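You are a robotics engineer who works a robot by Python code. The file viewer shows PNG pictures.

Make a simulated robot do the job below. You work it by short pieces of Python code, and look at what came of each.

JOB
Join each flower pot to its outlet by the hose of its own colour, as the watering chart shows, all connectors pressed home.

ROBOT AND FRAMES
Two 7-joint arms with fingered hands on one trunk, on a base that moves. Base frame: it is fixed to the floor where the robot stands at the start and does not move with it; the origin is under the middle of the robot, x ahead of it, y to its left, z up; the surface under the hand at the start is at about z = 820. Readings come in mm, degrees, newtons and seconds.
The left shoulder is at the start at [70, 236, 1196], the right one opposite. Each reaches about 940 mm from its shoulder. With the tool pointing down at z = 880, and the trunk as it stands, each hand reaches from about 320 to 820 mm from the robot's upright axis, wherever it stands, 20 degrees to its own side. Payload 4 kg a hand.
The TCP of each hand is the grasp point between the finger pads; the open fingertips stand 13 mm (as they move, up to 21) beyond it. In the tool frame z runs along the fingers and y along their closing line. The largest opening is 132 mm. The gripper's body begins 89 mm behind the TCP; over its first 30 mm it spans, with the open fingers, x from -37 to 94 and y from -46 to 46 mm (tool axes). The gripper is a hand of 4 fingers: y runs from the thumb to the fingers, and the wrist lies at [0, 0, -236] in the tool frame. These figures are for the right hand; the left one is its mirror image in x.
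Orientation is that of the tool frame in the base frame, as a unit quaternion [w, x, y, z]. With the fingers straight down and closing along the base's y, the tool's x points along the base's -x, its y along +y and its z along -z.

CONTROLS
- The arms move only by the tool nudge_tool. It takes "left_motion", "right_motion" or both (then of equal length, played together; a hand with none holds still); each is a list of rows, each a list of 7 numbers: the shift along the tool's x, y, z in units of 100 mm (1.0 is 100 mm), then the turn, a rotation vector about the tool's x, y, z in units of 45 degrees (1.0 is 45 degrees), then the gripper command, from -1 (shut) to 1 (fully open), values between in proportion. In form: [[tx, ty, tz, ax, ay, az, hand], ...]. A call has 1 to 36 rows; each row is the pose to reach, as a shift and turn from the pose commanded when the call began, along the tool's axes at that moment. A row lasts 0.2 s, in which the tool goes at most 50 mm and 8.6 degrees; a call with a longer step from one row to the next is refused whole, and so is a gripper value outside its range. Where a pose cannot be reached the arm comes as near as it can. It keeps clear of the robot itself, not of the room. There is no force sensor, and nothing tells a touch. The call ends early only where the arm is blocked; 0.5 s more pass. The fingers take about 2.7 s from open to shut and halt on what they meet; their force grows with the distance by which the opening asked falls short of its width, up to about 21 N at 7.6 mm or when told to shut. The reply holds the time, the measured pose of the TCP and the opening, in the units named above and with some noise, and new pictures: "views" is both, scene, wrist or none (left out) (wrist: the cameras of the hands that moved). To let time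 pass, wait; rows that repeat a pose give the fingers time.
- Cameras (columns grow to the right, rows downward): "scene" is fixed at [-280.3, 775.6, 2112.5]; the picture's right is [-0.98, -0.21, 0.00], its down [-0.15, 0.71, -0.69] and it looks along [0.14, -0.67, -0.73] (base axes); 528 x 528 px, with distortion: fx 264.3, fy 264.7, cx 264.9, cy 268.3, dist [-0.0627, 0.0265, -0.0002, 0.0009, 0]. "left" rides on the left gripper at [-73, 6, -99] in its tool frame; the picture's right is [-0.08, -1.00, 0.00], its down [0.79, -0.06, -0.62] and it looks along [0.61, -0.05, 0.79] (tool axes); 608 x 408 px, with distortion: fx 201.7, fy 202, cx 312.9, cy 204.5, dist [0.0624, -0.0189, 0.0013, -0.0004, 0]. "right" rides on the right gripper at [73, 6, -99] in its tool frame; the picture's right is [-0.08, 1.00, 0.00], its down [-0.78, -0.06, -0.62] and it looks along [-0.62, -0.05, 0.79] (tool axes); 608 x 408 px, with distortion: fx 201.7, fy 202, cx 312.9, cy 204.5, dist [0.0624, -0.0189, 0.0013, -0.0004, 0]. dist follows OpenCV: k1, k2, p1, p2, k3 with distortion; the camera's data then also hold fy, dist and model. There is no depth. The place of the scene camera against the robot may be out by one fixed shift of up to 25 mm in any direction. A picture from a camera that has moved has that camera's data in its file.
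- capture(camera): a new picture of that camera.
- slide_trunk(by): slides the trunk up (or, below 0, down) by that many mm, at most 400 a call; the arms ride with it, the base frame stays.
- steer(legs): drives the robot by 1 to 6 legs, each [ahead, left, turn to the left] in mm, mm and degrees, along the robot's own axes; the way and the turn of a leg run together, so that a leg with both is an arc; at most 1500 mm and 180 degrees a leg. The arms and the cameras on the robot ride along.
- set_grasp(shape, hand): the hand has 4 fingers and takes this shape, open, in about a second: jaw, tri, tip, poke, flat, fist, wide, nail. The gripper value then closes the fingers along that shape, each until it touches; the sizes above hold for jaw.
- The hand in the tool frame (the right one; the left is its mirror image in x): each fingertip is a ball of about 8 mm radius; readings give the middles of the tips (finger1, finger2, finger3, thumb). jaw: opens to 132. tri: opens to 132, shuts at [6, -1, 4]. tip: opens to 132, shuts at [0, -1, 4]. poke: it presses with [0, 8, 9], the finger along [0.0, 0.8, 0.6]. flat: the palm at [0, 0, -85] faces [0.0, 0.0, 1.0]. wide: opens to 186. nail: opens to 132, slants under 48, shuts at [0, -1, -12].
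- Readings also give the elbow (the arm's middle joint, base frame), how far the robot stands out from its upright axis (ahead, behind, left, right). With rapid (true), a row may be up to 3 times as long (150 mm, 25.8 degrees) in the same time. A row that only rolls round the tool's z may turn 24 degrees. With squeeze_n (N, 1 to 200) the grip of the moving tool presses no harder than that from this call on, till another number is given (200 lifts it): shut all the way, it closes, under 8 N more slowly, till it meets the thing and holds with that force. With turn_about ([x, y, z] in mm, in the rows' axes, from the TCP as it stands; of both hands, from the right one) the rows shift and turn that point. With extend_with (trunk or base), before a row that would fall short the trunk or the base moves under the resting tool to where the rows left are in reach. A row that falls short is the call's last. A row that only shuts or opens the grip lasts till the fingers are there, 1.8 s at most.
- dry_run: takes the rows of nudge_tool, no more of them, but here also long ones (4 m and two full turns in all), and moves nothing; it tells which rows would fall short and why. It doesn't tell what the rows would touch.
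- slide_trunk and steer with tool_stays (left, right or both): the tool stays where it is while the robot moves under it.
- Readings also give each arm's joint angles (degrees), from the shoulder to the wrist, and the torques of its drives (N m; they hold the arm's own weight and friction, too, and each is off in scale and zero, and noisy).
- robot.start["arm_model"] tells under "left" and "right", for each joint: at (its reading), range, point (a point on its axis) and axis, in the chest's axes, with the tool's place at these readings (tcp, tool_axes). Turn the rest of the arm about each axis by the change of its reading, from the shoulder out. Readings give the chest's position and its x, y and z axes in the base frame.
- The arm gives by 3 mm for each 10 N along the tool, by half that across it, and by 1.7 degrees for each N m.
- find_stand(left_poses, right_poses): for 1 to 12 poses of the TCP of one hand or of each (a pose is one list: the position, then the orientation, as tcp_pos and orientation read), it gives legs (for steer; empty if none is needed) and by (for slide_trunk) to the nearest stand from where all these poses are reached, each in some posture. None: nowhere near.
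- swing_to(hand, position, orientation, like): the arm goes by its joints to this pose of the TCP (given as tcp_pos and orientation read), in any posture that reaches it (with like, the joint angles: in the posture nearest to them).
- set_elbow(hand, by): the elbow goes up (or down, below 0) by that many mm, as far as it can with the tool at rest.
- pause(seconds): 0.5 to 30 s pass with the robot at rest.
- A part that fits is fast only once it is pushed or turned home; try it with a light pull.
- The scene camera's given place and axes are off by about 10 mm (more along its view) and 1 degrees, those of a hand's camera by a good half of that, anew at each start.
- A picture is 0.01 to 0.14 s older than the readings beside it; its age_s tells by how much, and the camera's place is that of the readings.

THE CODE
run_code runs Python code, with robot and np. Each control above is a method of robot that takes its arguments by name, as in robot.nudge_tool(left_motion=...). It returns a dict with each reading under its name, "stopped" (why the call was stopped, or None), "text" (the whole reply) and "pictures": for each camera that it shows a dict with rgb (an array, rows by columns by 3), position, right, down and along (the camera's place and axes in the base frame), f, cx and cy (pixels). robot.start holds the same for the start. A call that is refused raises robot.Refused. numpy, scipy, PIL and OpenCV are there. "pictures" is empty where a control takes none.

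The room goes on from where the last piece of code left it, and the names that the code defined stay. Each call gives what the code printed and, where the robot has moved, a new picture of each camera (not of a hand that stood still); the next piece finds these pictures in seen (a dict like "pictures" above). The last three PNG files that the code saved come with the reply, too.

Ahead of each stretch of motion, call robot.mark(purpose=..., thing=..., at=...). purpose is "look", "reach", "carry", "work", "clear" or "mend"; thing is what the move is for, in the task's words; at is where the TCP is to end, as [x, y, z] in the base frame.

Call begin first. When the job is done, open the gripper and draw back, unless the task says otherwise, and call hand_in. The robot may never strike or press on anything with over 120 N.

Request:
begin()

```text
The code runs in /workdir/runs/start0.
t: 0.0
left_tcp_pos: [471.9, 301.2, 1168.9]
left_orientation: [-0.001, 0.0, 1.0, -0.001]
left_finger_gap: 131.8
left_shape: jaw
left_fingertips: [[-23.4, 73.8, 5.3], [0.1, 73.6, 4.9], [22.9, 73.5, 4.8], [0.0, -76.7, 4.1]]
left_joint angles: [-18.1, 146.5, 34.8, 103.8, -76.4, 51.2, -132.4]
left_joint torques: [11.84, 6.56, 5.2, -3.79, 0.14, 0.16, -0.04]
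left_elbow: [188.1, 413.5, 1474.4]
right_tcp_pos: [394.5, -115.7, 1226.2]
right_orientation: [-0.001, 0.001, 1.0, -0.001]
right_finger_gap: 131.9
right_shape: jaw
right_fingertips: [[22.3, 74.1, 5.5], [-0.9, 73.5, 5.0], [-22.7, 74.0, 5.1], [0.3, -75.4, 3.9]]
right_joint angles: [157.1, 24.8, -112.0, 108.0, -83.7, 59.3, 74.2]
right_joint torques: [11.35, 0.93, 5.23, -6.68, -0.27, -0.04, -0.11]
right_elbow: [208.8, -355.8, 1494.9]
trunk travel left (down, up): [-675.0, 265.0]
robot x, y, heading: [0.1, 1.1, -0.1]
stands out: [573.0, 288.0, 497.0, 426.0]
chest position: [3.0, 0.8, 1195.5]
chest axes: [[1.0, 0.0, -0.0027], [0.0, 1.0, -0.0006], [0.0027, 0.0006, 1.0]]
at 0 s; pictures: scene, right, left
```

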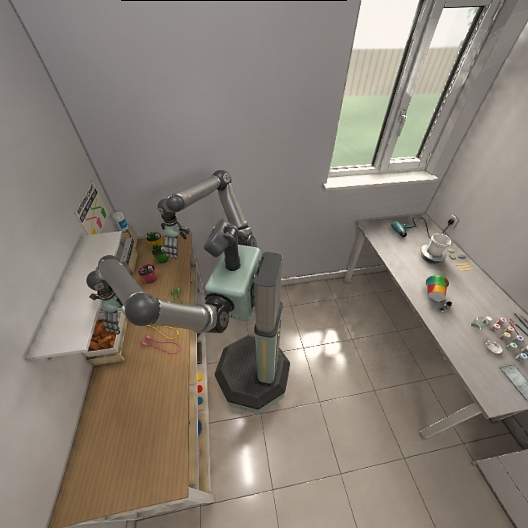

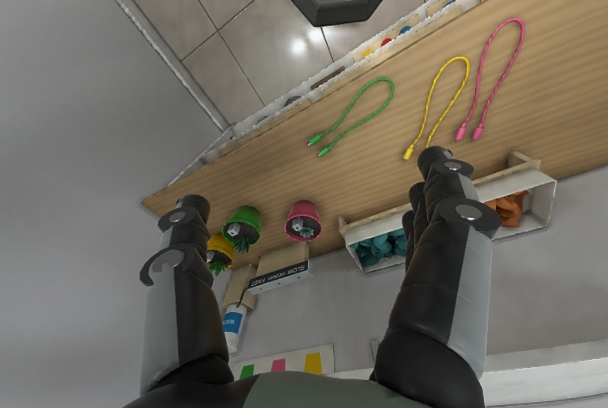

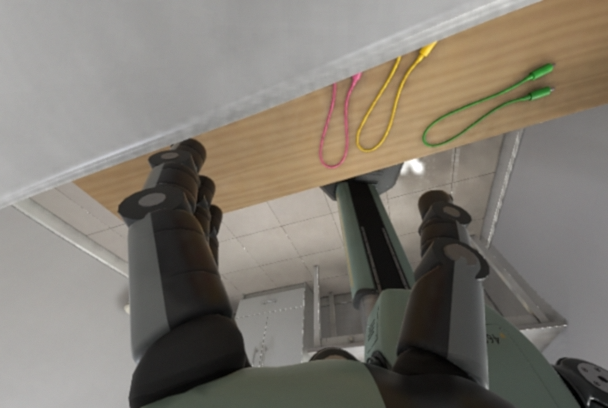

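```python
import numpy as np, cv2, json
from PIL import Image
S=robot.start
print([k for k in S.keys()])
for k,p in S['pictures'].items():
    print(k,{a:(b if a!='rgb' else b.shape) for a,b in p.items()})
print(S['arm_model'])
def crop(p,box,s,name):
    im=Image.fromarray(p['rgb'] if isinstance(p,dict) else p).crop(box)
    im=im.resize((int(im.width*s),int(im.height*s)),Image.LANCZOS); im.save(name)
crop(S['pictures']['scene'],(60,170,230,380),5,'a.png')
crop(S['pictures']['right'],(190,180,370,408),5,'b.png')
crop(S['pictures']['right'],(290,0,550,190),4,'c.png')
```

```text
['stopped', 'text', 't', 'left_tcp_pos', 'left_orientation', 'left_finger_gap', 'left_shape', 'left_fingertips', 'left_joint angles', 'left_joint torques', 'left_elbow', 'right_tcp_pos', 'right_orientation', 'right_finger_gap', 'right_shape', 'right_fingertips', 'right_joint angles', 'right_joint torques', 'right_elbow', 'trunk travel left (down, up)', 'robot x, y, heading', 'stands out', 'chest position', 'chest axes', 'pictures', 'arm_model']
scene {'position': array([-280.3,  775.6, 2112.5]), 'right': array([-0.9784, -0.2068,  0.    ]), 'down': array([-0.15  ,  0.7097, -0.6884]), 'along': array([ 0.1424, -0.6735, -0.7253]), 'f': 264.3, 'cx': 264.9, 'cy': 268.3, 'fy': 264.7, 'dist': array([-0.0627,  0.0265, -0.0002,  0.0009,  0.    ]), 'model': 'radial', 'age_s': 0.07, 'rgb': (528, 528, 3)}
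right {'position': array([ 319.6, -109.7, 1324.5]), 'right': array([0.08  , 0.9968, 0.0012]), 'down': array([ 0.7852, -0.0637,  0.616 ]), 'along': array([ 0.6141, -0.0483, -0.7878]), 'f': 201.7, 'cx': 312.9, 'cy': 204.5, 'fy': 202.0, 'dist': array([ 0.0624, -0.0189,  0.0013, -0.0004,  0.    ]), 'model': 'radial', 'age_s': 0.043, 'rgb': (408, 608, 3)}
left {'position': array([ 546.8,  306.3, 1266.7]), 'right': array([ 0.0779, -0.997 ,  0.0016]), 'down': array([-0.7841, -0.0602,  0.6177]), 'along': array([-0.6157, -0.0494, -0.7864]), 'f': 201.7, 'cx': 312.9, 'cy': 204.5, 'fy': 202.0, 'dist': array([ 0.0624, -0.0189,  0.0013, -0.0004,  0.    ]), 'model': 'radial', 'age_s': 0.016, 'rgb': (408, 608, 3)}
{'left': {'at': [-18.08, 146.47, 34.82, 103.83, -76.44, 51.2, -132.4], 'range': [[-66.0, 170.0], [-23.0, 147.0], [-147.0, 147.0], [2.0, 144.0], [-84.0, 84.0], [-115.0, 115.0], [-172.0, 172.0]], 'point': [[66.8, 161.6, 0.5], [66.8, 234.8, 0.6], [93.6, 292.4, 83.3], [183.5, 411.6, 277.7], [419.6, 258.4, 261.9], [465.0, 299.7, 212.9], [465.2, 299.8, 157.9]], 'axis': [[0.0, -1.0, -0.0006], [0.9514, 0.0002, -0.3078], [-0.2566, -0.552, -0.7934], [0.4036, 0.6847, -0.6069], [-0.4591, -0.4222, -0.7817], [-0.6747, 0.7381, -0.0024], [-0.0043, -0.0007, 1.0]], 'slides': [False, False, False, False, False, False, False], 'tcp': [466.0, 299.9, -23.4], 'tool_axes': [[-1.0, -0.0005, -0.0043], [-0.0005, 1.0, 0.0007], [0.0043, 0.0007, -1.0]]}, 'right': {'at': [157.12, 24.83, -112.0, 107.96, -83.68, 59.35, 74.16], 'range': [[-66.0, 170.0], [-23.0, 147.0], [-147.0, 147.0], [2.0, 144.0], [-84.0, 84.0], [-115.0, 115.0], [-172.0, 172.0]], 'point': [[66.8, -162.9, 0.4], [66.8, -236.2, 0.3], [103.4, -280.0, 87.5], [204.2, -355.8, 297.8], [321.4, -99.6, 309.8], [386.5, -118.1, 270.0], [386.7, -118.1, 215.0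]], 'axis': [[0.0, -1.0, -0.0006], [0.9223, 0.0002, -0.3864], [0.3507, -0.4204, 0.8368], [-0.7944, 0.3397, 0.5035], [0.4865, -0.1405, 0.8623], [0.274, 0.9617, 0.0021], [0.0044, 0.0009, -1.0]], 'slides': [False, False, False, False, False, False, False], 'tcp': [387.5, -117.9, 33.7], 'tool_axes': [[-1.0, 0.0011, -0.0044], [0.0011, 1.0, 0.0009], [0.0044, 0.0009, -1.0]]}}
at 0 s; pictures: a.png, b.png, c.png
```

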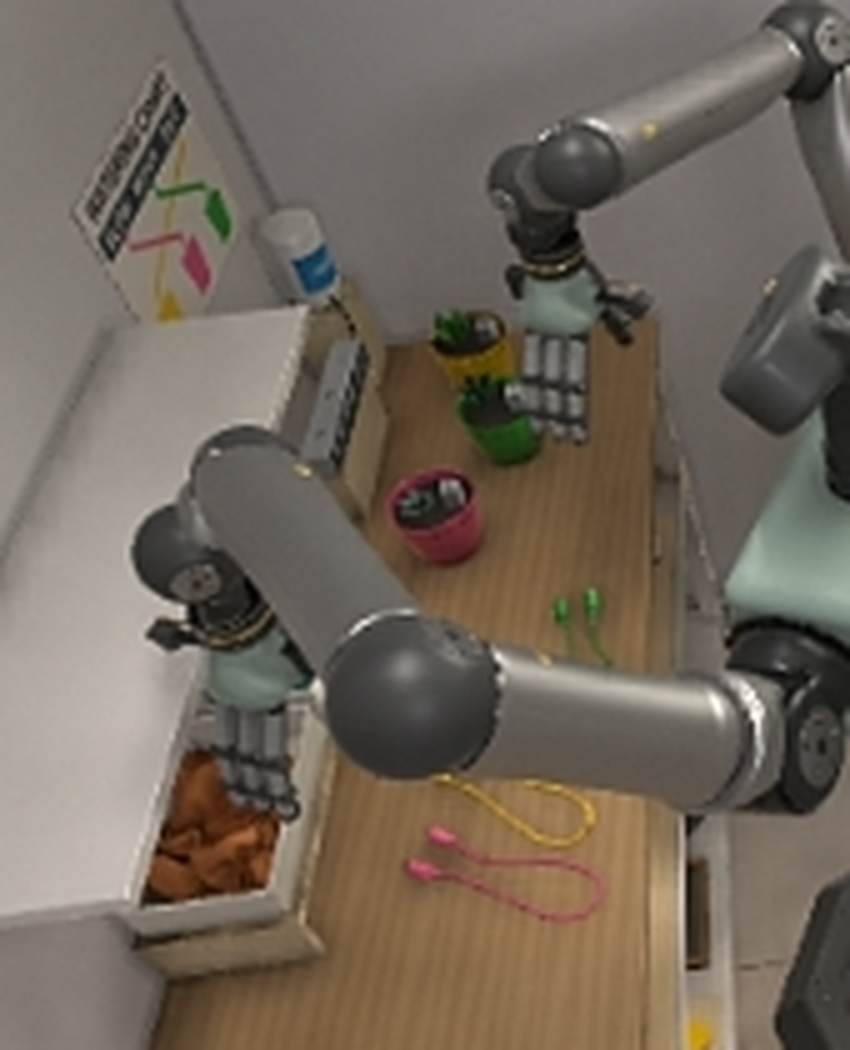

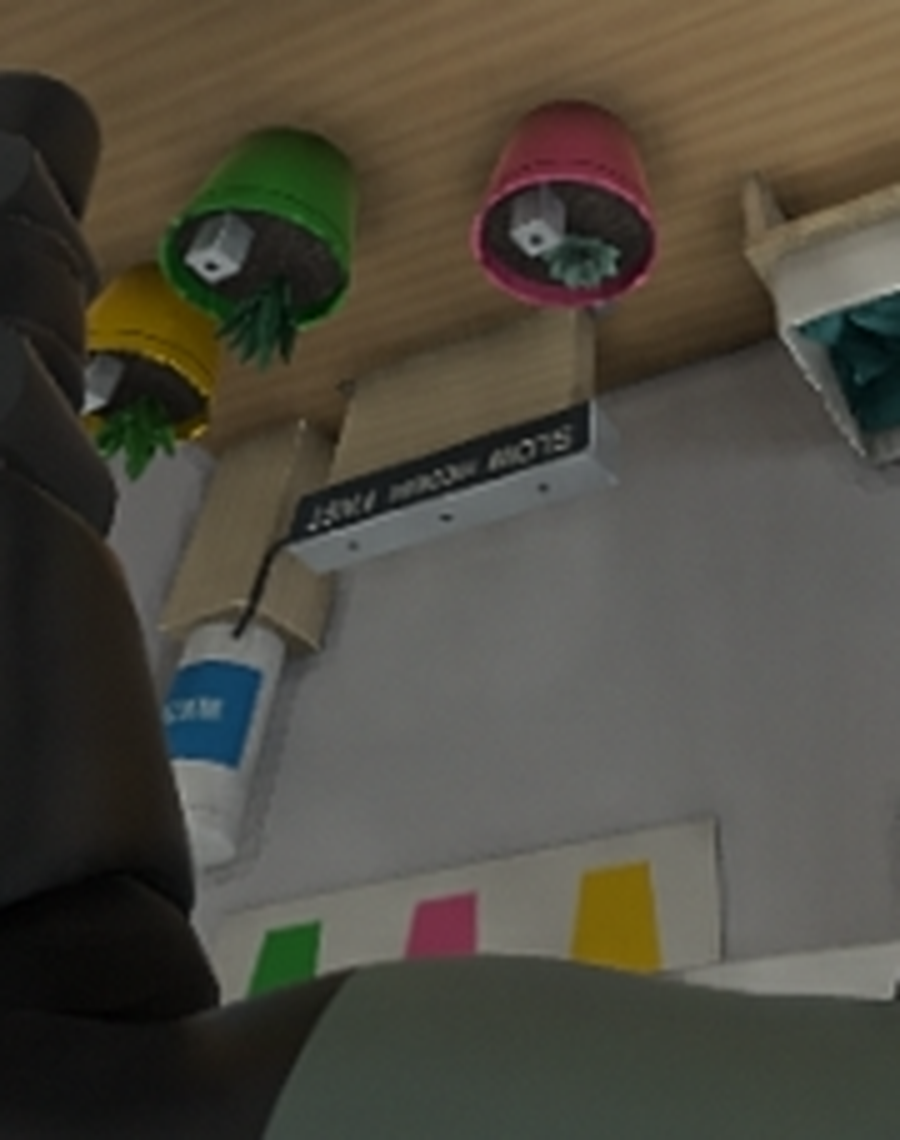

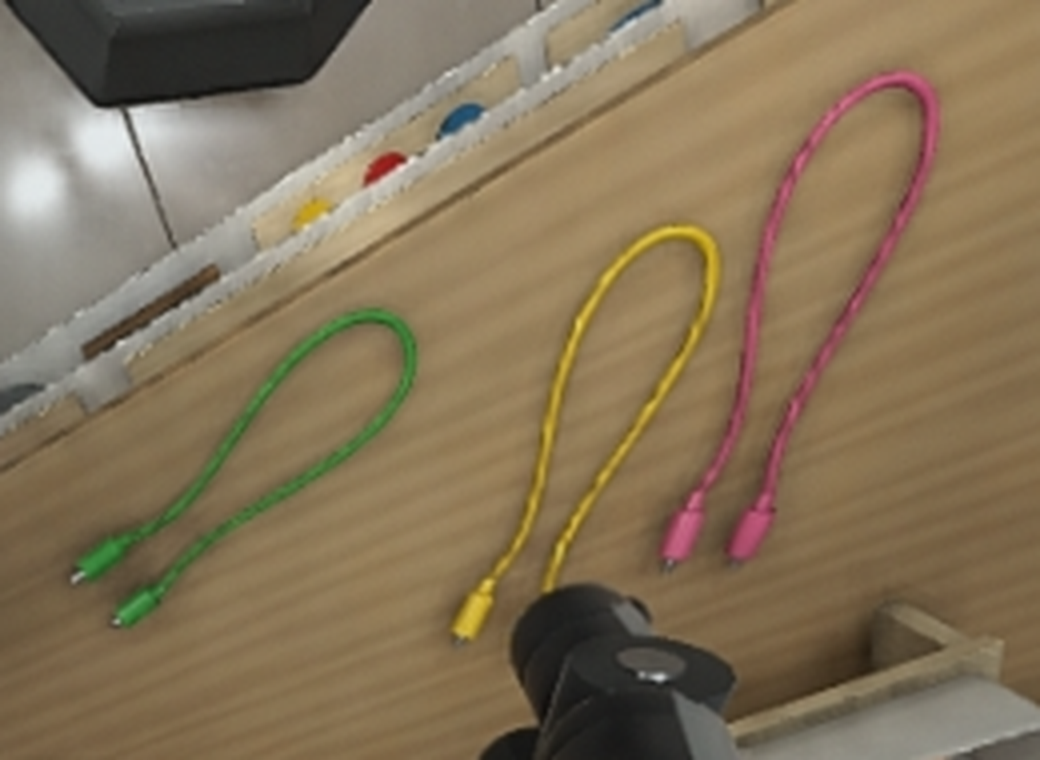

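```python
from scipy.spatial.transform import Rotation as Rot
np.set_printoptions(precision=1,suppress=True)
def KD(p): return np.array([[p['f'],0,p['cx']],[0,p['fy'],p['cy']],[0,0,1.]]),np.array(p['dist'],float)
def Rc(p): return np.array([p['right'],p['down'],p['along']]).T
def ray(p,uv):
    K,D=KD(p)
    n=cv2.undistortPointsIter(np.array(uv,float).reshape(1,1,2),K,D,None,None,(3,100,1e-9)).ravel()
    d=Rc(p)@np.array([n[0],n[1],1.]); return np.array(p['position'],float),d/np.linalg.norm(d)
def onz(p,uv,z):
    o,d=ray(p,uv); return o+d*(z-o[2])/d[2]
def proj(p,X):
    X=np.atleast_2d(np.array(X,float)); K,D=KD(p)
    Xc=(X-p['position'])@Rc(p)
    return cv2.projectPoints(Xc,np.zeros(3),np.zeros(3),K,D)[0].reshape(-1,2).squeeze()
def tri(obs):
    A=np.zeros((3,3));b=np.zeros(3);rs=[]
    for p,uv in obs:
        o,d=ray(p,uv);M=np.eye(3)-np.outer(d,d);A+=M;b+=M@o;rs.append((o,d,M))
    X=np.linalg.solve(A,b); return X,[round(float(np.linalg.norm(M@(X-o))),1) for o,d,M in rs]
def avg(cam,n=6):
    ps=[robot.capture(camera=cam)['pictures'][cam] for i in range(n)]
    p=dict(ps[0]); p['rgb']=np.mean([q['rgb'].astype(float) for q in ps],0).round().astype(np.uint8)
    for k in ['position','right','down','along']: p[k]=np.mean([q[k] for q in ps],0)
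    return p
def zoom(p,box,s,name,marks=None,gain=1.0,step=10):
    im=p['rgb'] if isinstance(p,dict) else p
    x0,y0,x1,y1=box
    M=np.array([[s,0,-x0*s],[0,s,-y0*s]],float)
    z=cv2.warpAffine(im,M,(int((x1-x0)*s),int((y1-y0)*s)),flags=cv2.INTER_CUBIC)
    z=np.clip(z*gain,0,255).astype(np.uint8).copy()
    for x in range(int(np.ceil(x0/step))*step,x1,step):
        X=int((x-x0)*s); cv2.line(z,(X,0),(X,8),(255,255,0),1); cv2.putText(z,str(x),(X-12,20),0,0.4,(255,255,0),1)
    for y in range(int(np.ceil(y0/step))*step,y1,step):
        Y=int((y-y0)*s); cv2.line(z,(0,Y),(8,Y),(255,255,0),1); cv2.putText(z,str(y),(10,Y+4),0,0.4,(255,255,0),1)
    if marks is not None:
        for m in np.atleast_2d(marks):
            cv2.circle(z,(int(round((m[0]-x0)*s)),int(round((m[1]-y0)*s))),3,(255,0,0),1)
    Image.fromarray(z).save(name)
s0=avg('scene');r0=avg('right');l0=avg('left')
zoom(s0,(70,175,130,245),14,'a.png')
zoom(s0,(110,215,190,295),12,'b.png')
zoom(r0,(200,190,330,310),8,'c.png',gain=1.5)
print(robot.capture(camera='scene')['t'])
```

```text
Traceback (most recent call last):
  File "code2", line 44, in <module>
    print(robot.capture(camera='scene')['t'])
          ~~~~~~~~~~~~~~~~~~~~~~~~~~~~~^^^^^
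KeyError: 't'
at 0 s; pictures: a.png, b.png, c.png
```

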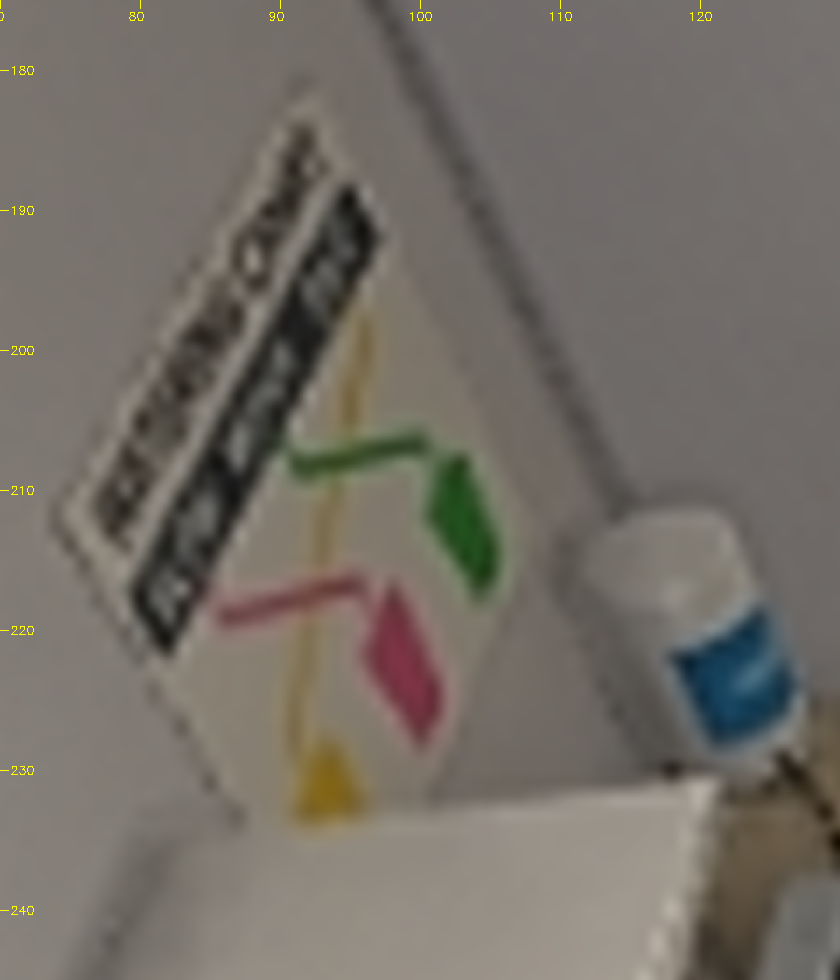

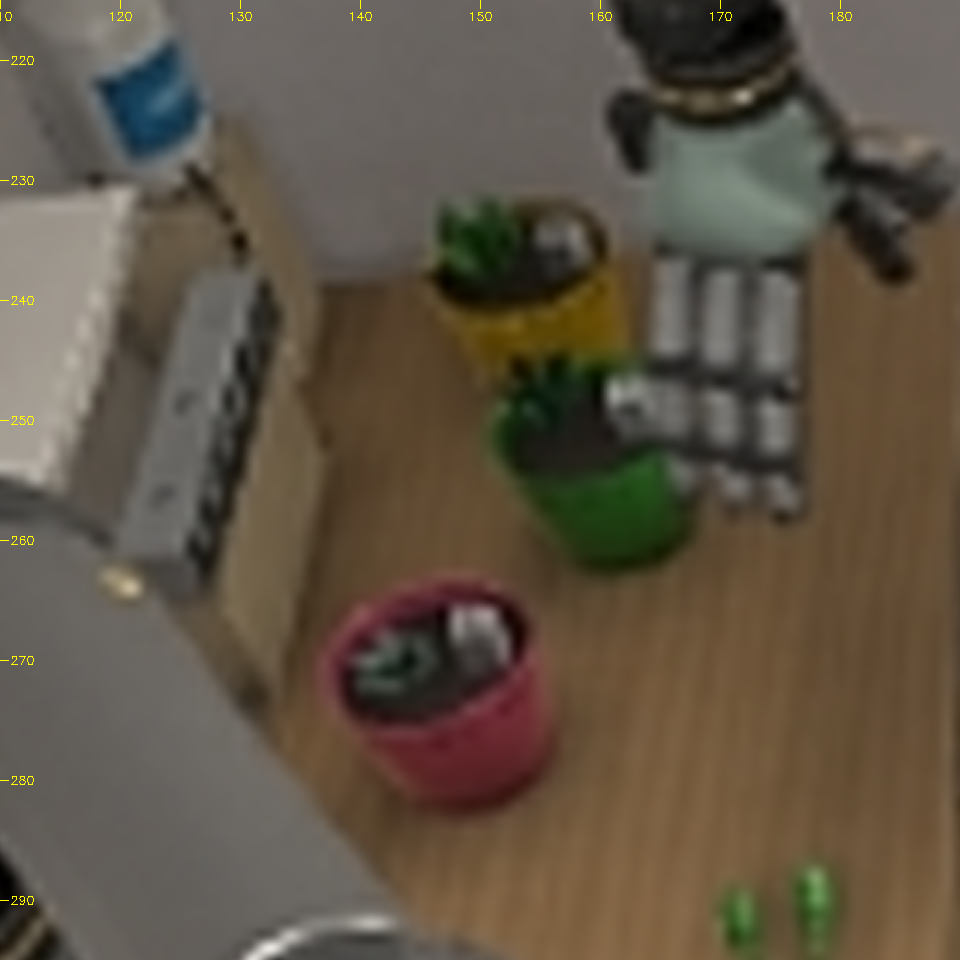

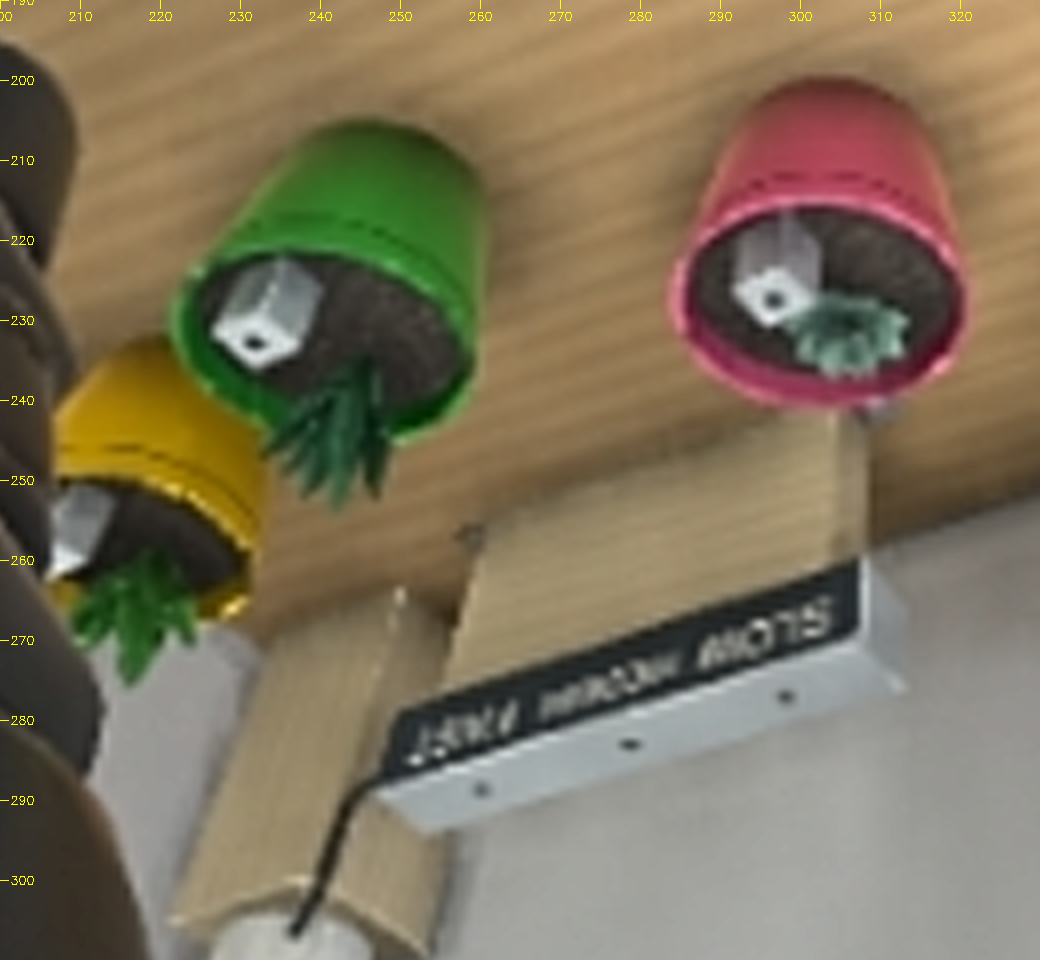

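```python
pts={'pinkS':((296.7,227.3),(149.3,266.8)),'greenS':((231.8,232.8),(162,247.8)),'slow':((298.3,277),(123.5,256.3)),'med':((278.6,283),(125.4,248.3))}
for k,(a,b) in pts.items(): print(k,tri([(r0,a),(s0,b)]))
def topview(p,z,xr,yr,s=2.0):
    xs=np.arange(xr[1],xr[0],-1/s); ys=np.arange(yr[1],yr[0],-1/s)
    X,Y=np.meshgrid(xs,ys,indexing='ij')
    P=np.stack([X.ravel(),Y.ravel(),np.full(X.size,z)],1)
    Pc=(P-p['position'])@Rc(p)
    x=Pc[:,0]/Pc[:,2];y=Pc[:,1]/Pc[:,2];k1,k2,p1,p2,k3=p['dist'];r2=x*x+y*y
    f=1+k1*r2+k2*r2*r2
    u=p['f']*(x*f+2*p1*x*y+p2*(r2+2*x*x))+p['cx'];v=p['fy']*(y*f+p1*(r2+2*y*y)+2*p2*x*y)+p['cy']
    bad=(Pc[:,2]<=0)|(r2>4);u[bad]=-10
    im=cv2.remap(p['rgb'],u.reshape(X.shape).astype(np.float32),v.reshape(X.shape).astype(np.float32),cv2.INTER_CUBIC).copy()
    st=100 if xr[1]-xr[0]>300 else 20
    for gx in range(int(np.ceil(xr[0]/st))*st,int(xr[1]),st):
        r=int((xr[1]-gx)*s); cv2.line(im,(0,r),(im.shape[1],r),(255,255,255),1) if st==100 else cv2.line(im,(0,r),(10,r),(255,255,255),1); cv2.putText(im,str(gx),(2,r-2),0,0.45,(0,255,255),1)
    for gy in range(int(np.ceil(yr[0]/st))*st,int(yr[1]),st):
        c=int((yr[1]-gy)*s); cv2.line(im,(c,0),(c,im.shape[0]),(255,255,255),1) if st==100 else cv2.line(im,(c,0),(c,10),(255,255,255),1); cv2.putText(im,str(gy),(c+2,22),0,0.45,(0,255,255),1)
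    return im
Image.fromarray(topview(r0,824,(50,950),(-600,600),1)).save('a.png')
Image.fromarray(topview(l0,824,(50,950),(-600,600),1)).save('b.png')
Image.fromarray(topview(s0,824,(50,950),(-600,600),1)).save('c.png')
```

```text
pinkS (array([ 662.1, -175.7,  953.2]), [12.6, 12.6])
greenS (array([ 629.6, -313.7,  994.7]), [10.7, 10.7])
slow (array([ 828.7, -189.4,  992.1]), [5.7, 5.7])
med (array([ 848.7, -249.6,  998.4]), [2.6, 2.6])
at 0 s; pictures: a.png, b.png, c.png
```

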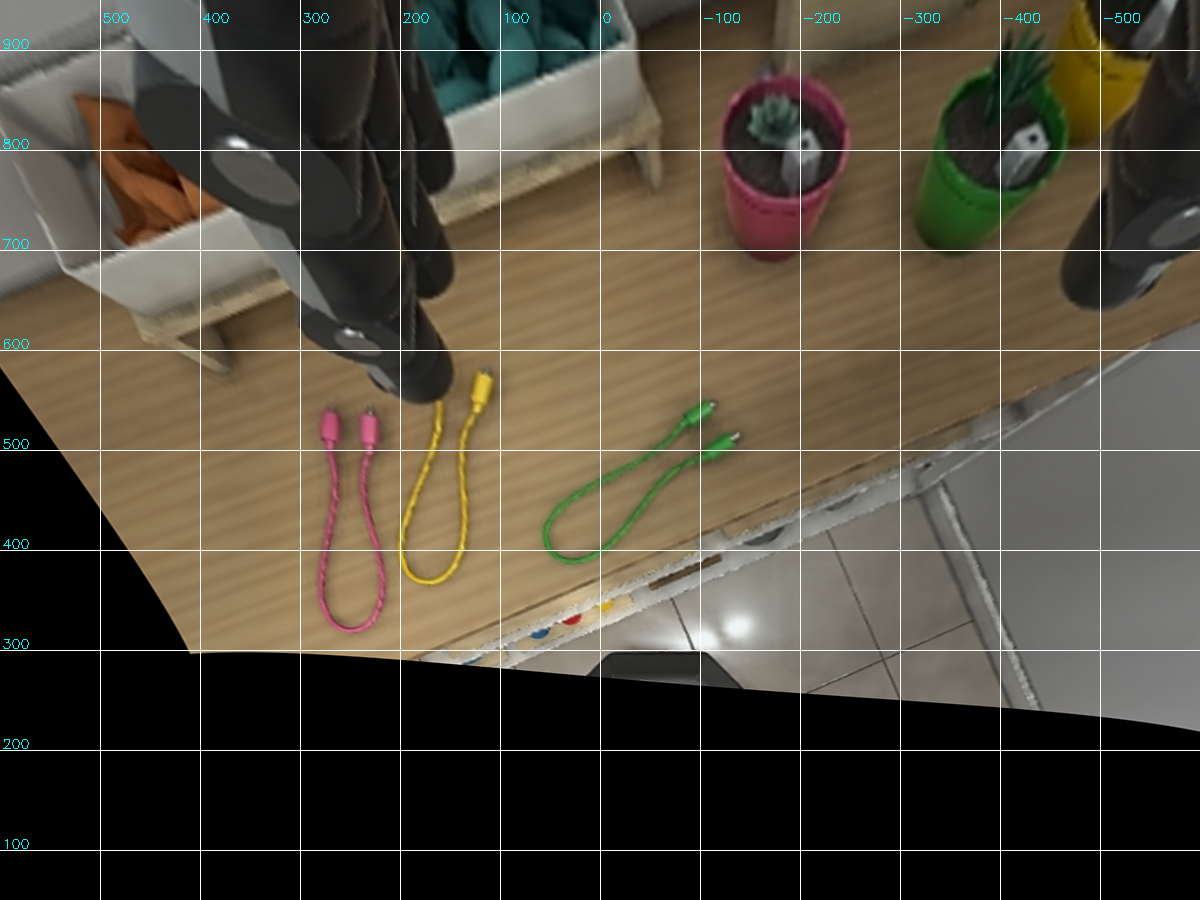

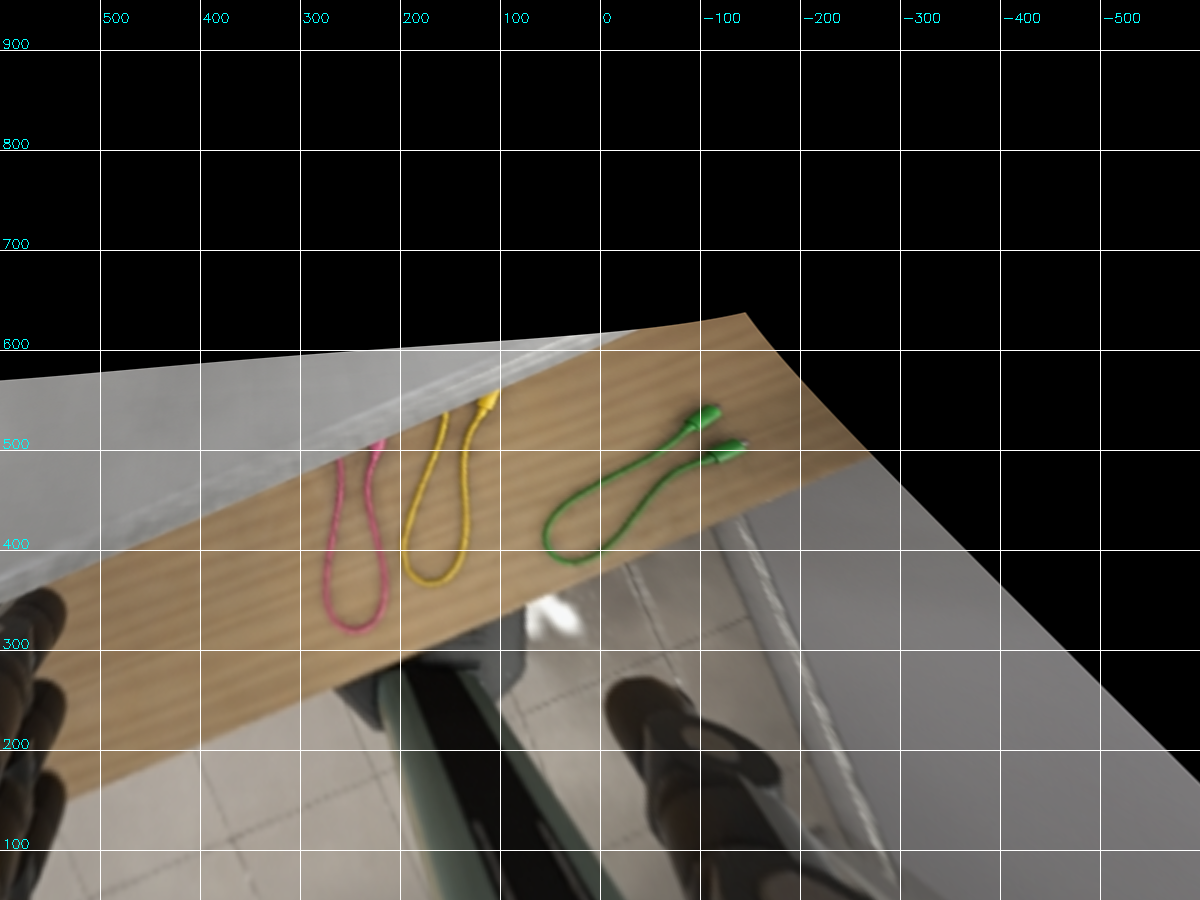

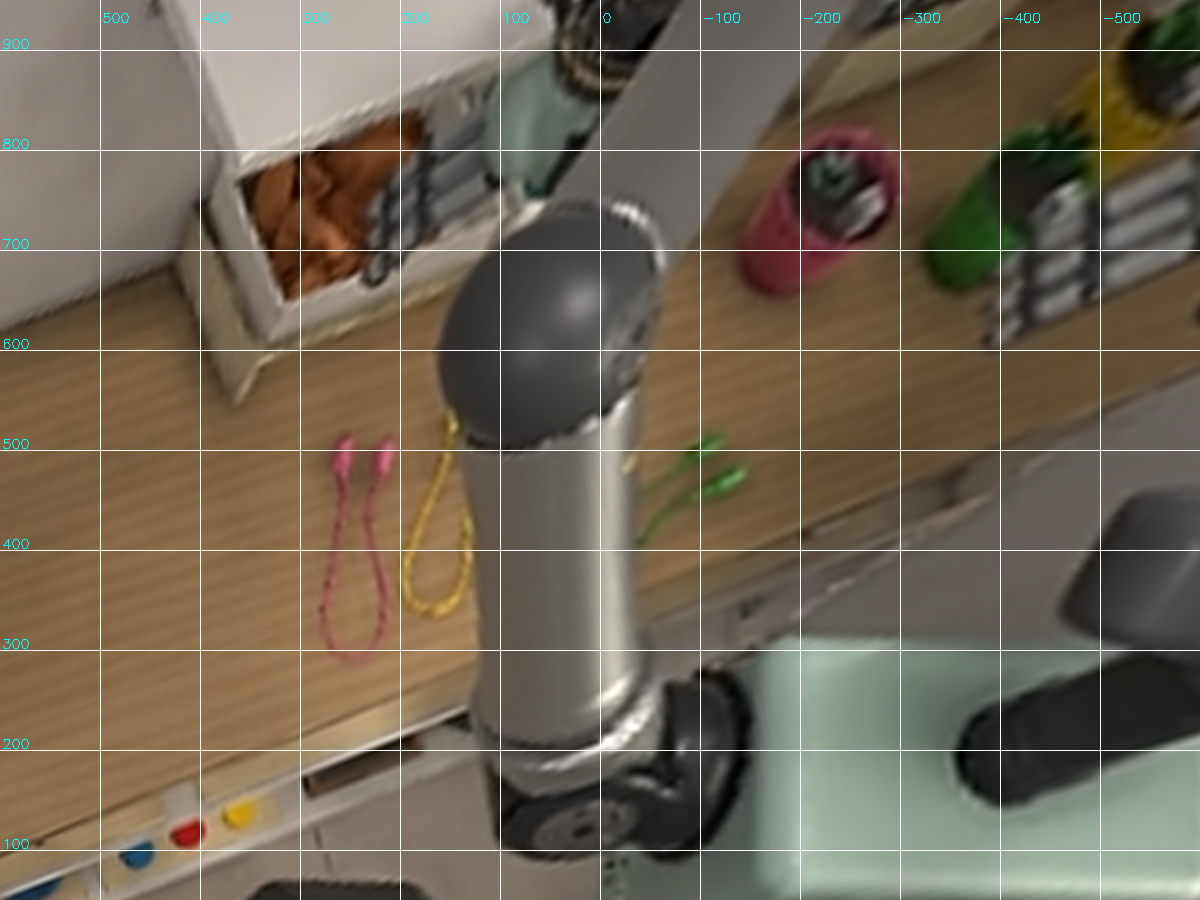

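```python
zoom(s0,(10,215,210,400),5.5,'a.png',step=20)
zoom(r0,(330,130,608,408),4,'b.png',gain=1.3,step=20)
zoom(r0,(100,0,400,300),3.6,'c.png',gain=1.2,step=20)
```

```text
at 0 s; pictures: a.png, b.png, c.png
```

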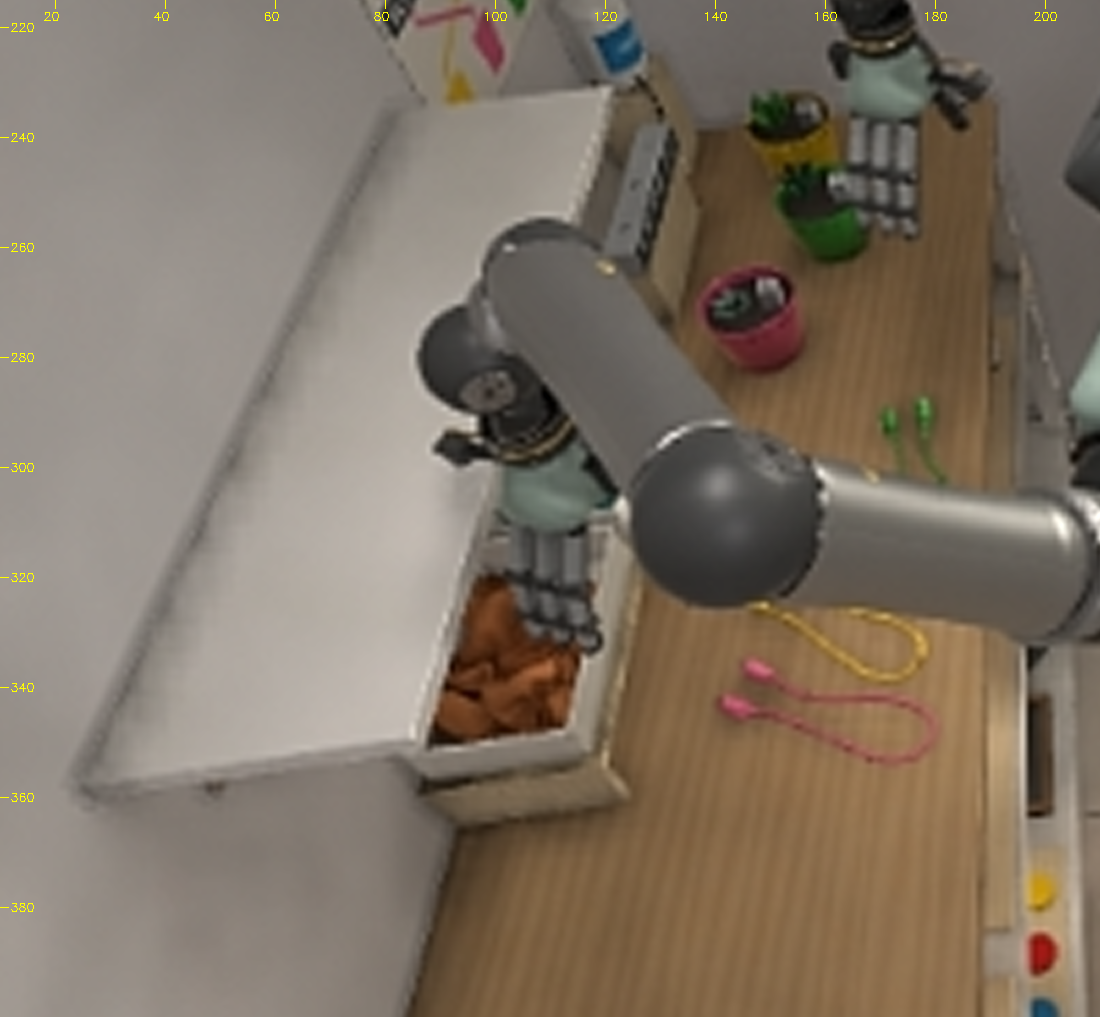

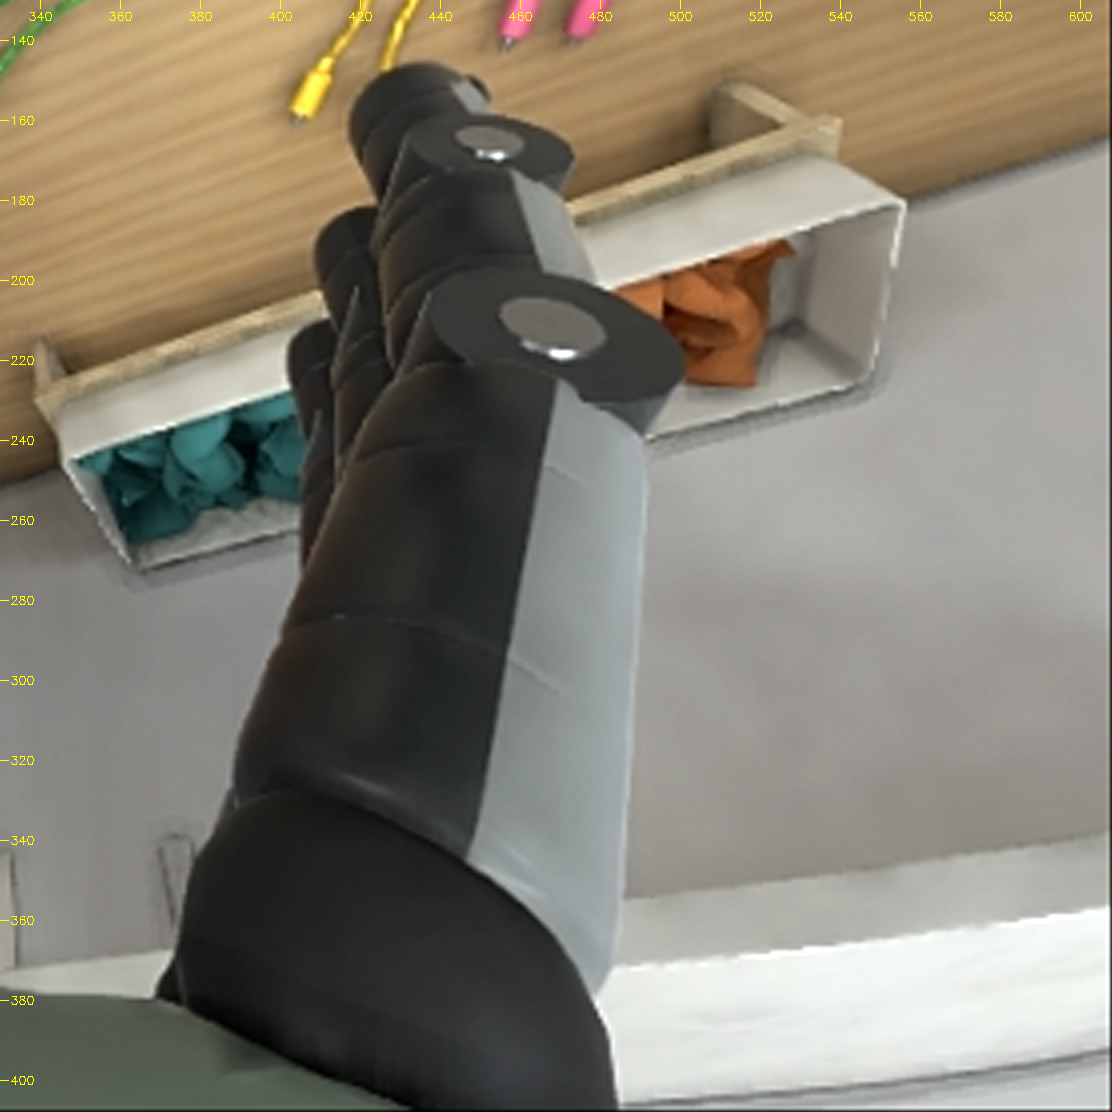

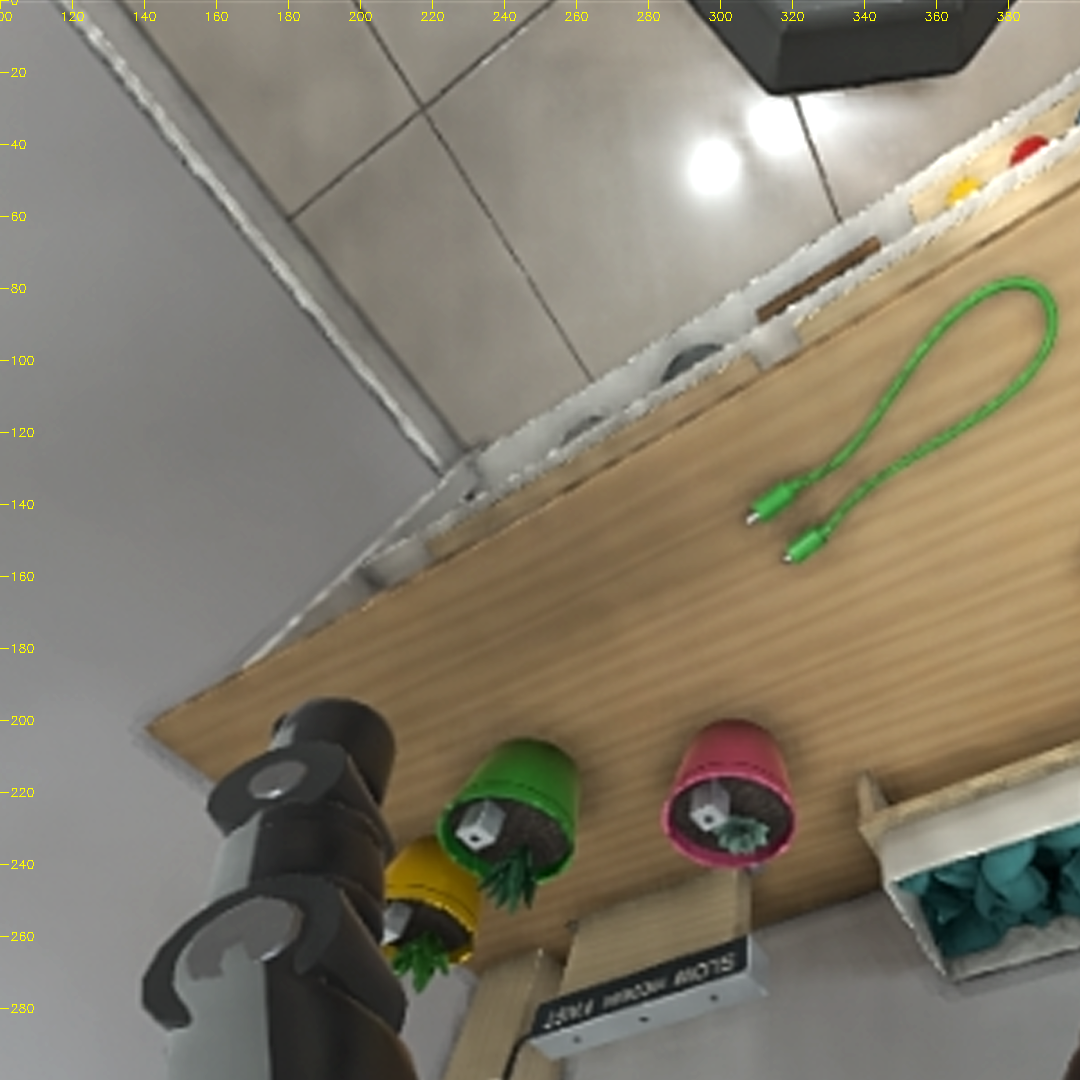

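```python
from scipy.optimize import least_squares
cor=[((314.5,139),(177.9,289.8),829),((323.6,151.6),(171.8,291.5),829),((461,134),(147.6,336.7),829),((478,133.5),(143.5,343.5),829),
((140.5,202.5),(191,233.5),820),((511,150.5),(124.3,359.6),820),((556,180.5),(114.5,347.5),None),((367,53),(199,376.5),None),((386,42),(199,388.5),None)]+[(a,b,None) for a,b in pts.values()]
def moved(p,x):
    q=dict(p);q['position']=p['position']+x[:3];R=Rot.from_rotvec(np.radians(x[3:6])).as_matrix()
    for k in ['right','down','along']: q[k]=R@p[k]
    return q
def res(x):
    q=moved(s0,x);r=[]
    for a,b,z in cor:
        X=onz(r0,a,z) if z else tri([(r0,a),(q,b)])[0]
        r+=list((proj(q,X)-b)*(1 if z else 2))
    for X,uv in [((394.5+23,-115.7+74,1221),(166.5,255)),((394.5-23,-115.7+74,1221),(175.3,256.5)),((471.9+23,301.2+74,1164),(108,329.3)),((471.9-23,301.2+74,1164),(117.5,331.5))]:
        r+=list((proj(q,X)-uv)*0.7)
    return np.r_[r,x[:3]/20,x[3:]/1]
sol=least_squares(res,np.zeros(6));print(sol.x,sol.fun);xs_=sol.x;s0c=moved(s0,sol.x)
for k,(a,b) in pts.items(): print(k,tri([(r0,a),(s0c,b)]))
e1=onz(r0,(140.5,202.5),820);e2=onz(r0,(398,52),820);e3=onz(s0c,(188,400),820);print(e1,e2,e3)
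th=np.arctan2(e1[0]-e3[0],e3[1]-e1[1]);print(np.degrees(th))
U=np.array([np.cos(th),np.sin(th),0]);V=np.array([-np.sin(th),np.cos(th),0]);Z=np.array([0,0,1.]);B=np.array([U,V,Z]).T
def tob(X): return np.array(X)@B
def frb(X): return B@np.array(X,float)
print('edge',tob(e1),tob(e2),tob(e3))
print('wall',tob(onz(r0,(608,165),820)),tob(onz(r0,(330,252),820)),tob(onz(s0c,(85,398),820)))
def onu(p,uv,u):
    o,d=ray(p,uv);return o+d*(u-o@U)/(d@U)
uw=tob(onz(r0,(608,165),820))[0]
for uv in [(26,359),(82,234.5)]: print('shelf back',tob(onu(s0c,uv,uw)))
zs=onu(s0c,(26,359),uw)[2]
for uv in [(86,349.5),(121.5,231)]: print('shelf front',tob(onz(s0c,uv,zs)))
for uv in [(483,372),(608,357),(335,372)]: print('shelf r',tob(onz(r0,uv,zs-20)))
for uv in [(0,200),(300,90),(535,0)]: print('shelf l',tob(onz(l0,uv,zs)),tob(onz(l0,uv,1200)))
for k,(a,b) in pts.items(): print(k,tob(tri([(r0,a),(s0c,b)])[0]))
for a,b,z in cor[:7]: print(tob(tri([(r0,a),(s0c,b)])[0]))
print('bin foot',tob(onz(r0,(341,214),820)))
```

```text
[11.2 -3.5 20.   0.2  0.1  1.1] [ 0.1 -0.3 -0.2 -0.5 -0.6  0.6 -0.5 -0.1 -0.9  0.2 -0.6  0.3 -2.  -1.
  1.2 -0.2  1.  -0.2 -0.1 -0.  -0.   0.   0.1  0.3  0.2  0.7  0.9  0.2
  0.6  0.1  0.8 -0.   0.8  0.1  0.6 -0.2  1.   0.2  0.1  1.1]
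pinkS (array([ 711.9, -186. ,  919.5]), [0.1, 0.1])
greenS (array([ 724.6, -375.5,  912.5]), [0.1, 0.1])
slow (array([ 898. , -202.9,  955. ]), [1.2, 1.2])
med (array([ 930.1, -273.3,  954. ]), [2.6, 2.6])
[ 662.1 -662.3  820. ] [348.9  55.7 820. ] [168.9 477.6 820. ]
23.39697134417203
edge [ 344.6 -870.7  820. ] [342.3 -87.4 820. ] [344.6 371.2 820. ]
wall [847.  340.1 820. ] [ 835.2 -463.   820. ] [833.8 281.8 820. ]
shelf back [ 847.   268.9 1227.6]
shelf back [ 847.  -447.9 1231.5]
shelf front [ 636.6  266.8 1227.6]
shelf front [ 635.4 -442.8 1227.6]
shelf r [ 819.5 -177.3 1207.6]
shelf r [ 837.2    9.1 1207.6]
shelf r [ 706.5 -422.4 1207.6]
shelf l [ 619.3  141.4 1227.6] [ 616.3  196.3 1200. ]
shelf l [ 618.3   68.  1227.6] [ 614.7   70.8 1200. ]
shelf l [ 617.7   34.4 1227.6] [ 613.6   13.5 1200. ]
pinkS [ 579.5 -453.4  919.5]
greenS [ 515.9 -632.4  912.5]
slow [ 743.6 -542.9  955. ]
med [ 745.1 -620.2  954. ]
[ 413.7 -309.4  825.6]
[ 453.1 -303.8  824.4]
[566.6   3.3 832.2]
[586.1  39.5 828.7]
[  393.3 -1203.2   560.6]
[678.5 113.4 821.2]
[680.7 107.4 950.4]
bin foot [ 676.9 -349.1  820. ]
at 0 s; pictures: none, as the robot has not moved
```

```python
print('yellowS',tob(onz(s0c,(156.5,234.3),915)),tob(onz(r0,(207.5,260.5),915)),tob(tri([(r0,(207.5,260.5)),(s0c,(156.5,234.3))])[0]))
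print('fast',tob(onz(r0,(260.2,288.7),955)))
for n,uv in [('pink rim',(302.5,228)),('green rim',(240.5,233.5)),('yel rim',(214,260))]: print(n,tob(onz(r0,uv,905)))
AM=S['arm_model']
def fk(q,hand='right'):
    m=AM[hand];R=np.eye(3);t=np.zeros(3);P=[]
    for i in range(7):
        p=np.array(m['point'][i]);a=np.array(m['axis'][i]);a=a/np.linalg.norm(a)
        P.append(R@p+t)
        Ri=Rot.from_rotvec(a*np.radians(q[i]-m['at'][i])).as_matrix()
        t=R@(p-Ri@p)+t;R=R@Ri
    return R@np.array(m['tcp'])+t,R@np.array(m['tool_axes']).T,np.array(P)
def Rz(d): return Rot.from_euler('z',d,degrees=True).as_matrix()
def hv(ang): return B@np.array([np.cos(np.radians(ang)),np.sin(np.radians(ang)),0])
def Rpick(ang,a):
    d=hv(ang);s,c=np.sin(np.radians(a)),np.cos(np.radians(a));z=s*d-c*Z;x=c*d+s*Z;return np.array([x,np.cross(z,x),z]).T
def Rins(ang,a):
    h=hv(ang);s,c=np.sin(np.radians(a)),np.cos(np.radians(a));z=c*h-s*Z;x=-s*h-c*Z;return np.array([x,np.cross(z,x),z]).T
def q2R(q): return Rot.from_quat([q[1],q[2],q[3],q[0]]).as_matrix()
def R2q(R): x=Rot.from_matrix(R).as_quat();return [float(x[3]),float(x[0]),float(x[1]),float(x[2])]
def ik(P,R,stand,q0,hand='right',w=0.02):
    cp,hd=stand;Rb=Rz(hd);p=Rb.T@(P-cp);Rr=Rb.T@R
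    rg=np.array(AM[hand]['range'])
    def f(q):
        t,Rt,_=fk(q,hand);mid=rg.mean(1);hw=(rg[:,1]-rg[:,0])/2
        return np.r_[t-p,Rot.from_matrix(Rt@Rr.T).as_rotvec()*200,w*(q-q0)*0.3,1.0*((q-mid)/hw)**5]
    s=least_squares(f,np.clip(q0,rg[:,0]+1,rg[:,1]-1),bounds=(rg[:,0],rg[:,1]))
    return s.x,np.linalg.norm(s.fun[:6]),(fk(s.x,hand)[2]@Rb.T+cp)
a=50
poses=[('ypick',(561,-110,832),Rpick(-40,a)),('ypot',(590,-790,935),Rins(-35,a)),('y2',(390,-530,832),Rpick(95,a)),('fast',(745,-697,975),Rins(-30,a)),
('gpick',(414,-309,832),Rpick(-88,a)),('gpot',(516,-632,935),Rins(-30,a)),('g2',(420,-290,832),Rpick(100,a)),('med',(745,-620,975),Rins(-25,a)),('ppick',(567,3,832),Rpick(-23,a)),('ppot',(580,-453,940),Rins(-10,a)),('p2',(530,-120,832),Rpick(90,a)),('slow',(745,-543,975),Rins(-5,a))]
for st in [((20,-200,1196),23.4),((20,-200,1196),10)]:
    print(st);stand=(frb(st[0]),st[1])
    for n,P,R in poses:
        best=None
        for q7 in (-110,0,110):
          for q0 in ([157,25,-112,108,-60,59],[60,40,-40,80,0,0]):
            q,e,J=ik(frb(P),R,stand,np.array(q0+[q7],float))
            rg=np.array(AM['right']['range']);mg=np.min(np.minimum(q-rg[:,0],rg[:,1]-q))
            sc=e-mg*0.05
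            if best is None or sc<best[0]: best=(sc,q,e,J)
        print(n,best[1].round(),round(best[2],1),'elbow',tob(best[3][3]).round())
```

```text
yellowS [ 568.1 -787.6  915. ] [ 574.6 -781.9  915. ] [ 558.7 -756.2  936.4]
fast [ 739.2 -688.3  955. ]
pink rim [ 601.8 -448.2  905. ]
green rim [ 534.9 -619.6  905. ]
yel rim [ 590.7 -775.6  905. ]
((20, -200, 1196), 23.4)
ypick [  49.  -10.  -81.   76.   -0. -115. -162.] 5.3 elbow [ 345. -347.  979.]
ypot [ 106.   83. -110.  103.  -60.  -31.   48.] 0.0 elbow [ 159. -777. 1206.]
y2 [  85.   85. -110.  104.  -53.   42.  106.] 0.0 elbow [ 143. -780. 1180.]
fast [ 40.  19.   4.  85.  23. -89. -95.] 0.0 elbow [ 323. -549.  965.]
gpick [ 106.  -23. -135.   96.  -84.   26.   11.] 13.0 elbow [ 392. -280. 1262.]
gpot [ 120.   76. -125.  132.  -77.  -38.   83.] 0.0 elbow [ 192. -766. 1237.]
g2 [ 52.  59. -70. 114. -54.  17. 129.] 0.0 elbow [ 253. -720. 1079.]
med [ 109.   49. -116.   86.  -60.  -21.   58.] 0.0 elbow [ 325. -681. 1266.]
ppick [  50.  -23.  -78.   61.  -26. -102. -150.] 0.0 elbow [ 329. -272. 1006.]
ppot [ 116.   48. -122.  128.  -67.  -34.   86.] 0.0 elbow [ 322. -674. 1293.]
p2 [ 53.  29. -65.  94. -56.  -0. 138.] 0.0 elbow [ 351. -578. 1017.]
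slow [ 108.   51. -113.   92.  -53.  -17.   43.] 0.0 elbow [ 318. -690. 1259.]
((20, -200, 1196), 10)
ypick [  49.  -23.  -87.   66.    1. -108. -166.] 5.3 elbow [ 296. -339.  997.]
ypot [ 104.   59. -113.   93.  -55.  -26.   51.] 0.0 elbow [ 162. -766. 1236.]
y2 [  86.   63. -110.   95.  -53.   45.  108.] 0.0 elbow [ 137. -776. 1172.]
fast [ 50.   7.  -8.  71.  17. -82. -88.] 0.0 elbow [ 300. -548. 1001.]
gpick [ 107.  -23. -126.   95.  -84.   16.    3.] 51.5 elbow [ 361. -360. 1268.]
gpot [ 114.   52. -122.  123.  -67.  -34.   82.] 0.0 elbow [ 184. -748. 1276.]
g2 [  77.   41. -100.  105.  -42.   25.  133.] 0.0 elbow [ 251. -707. 1128.]
med [ 106.   26. -115.   71.  -55.  -14.   56.] 0.0 elbow [ 308. -643. 1272.]
ppick [  49.  -23.  -90.   70.   -1.  -91. -172.] 42.6 elbow [ 295. -339.  996.]
ppot [ 112.   30. -118.  117.  -61.  -30.   80.] 0.0 elbow [ 285. -659. 1300.]
p2 [ 68.  13. -86.  81. -47.  12. 140.] 0.0 elbow [ 333. -564. 1072.]
slow [ 106.   29. -114.   78.  -47.  -10.   42.] 0.0 elbow [ 299. -654. 1271.]
at 0 s; pictures: none, as the robot has not moved
```

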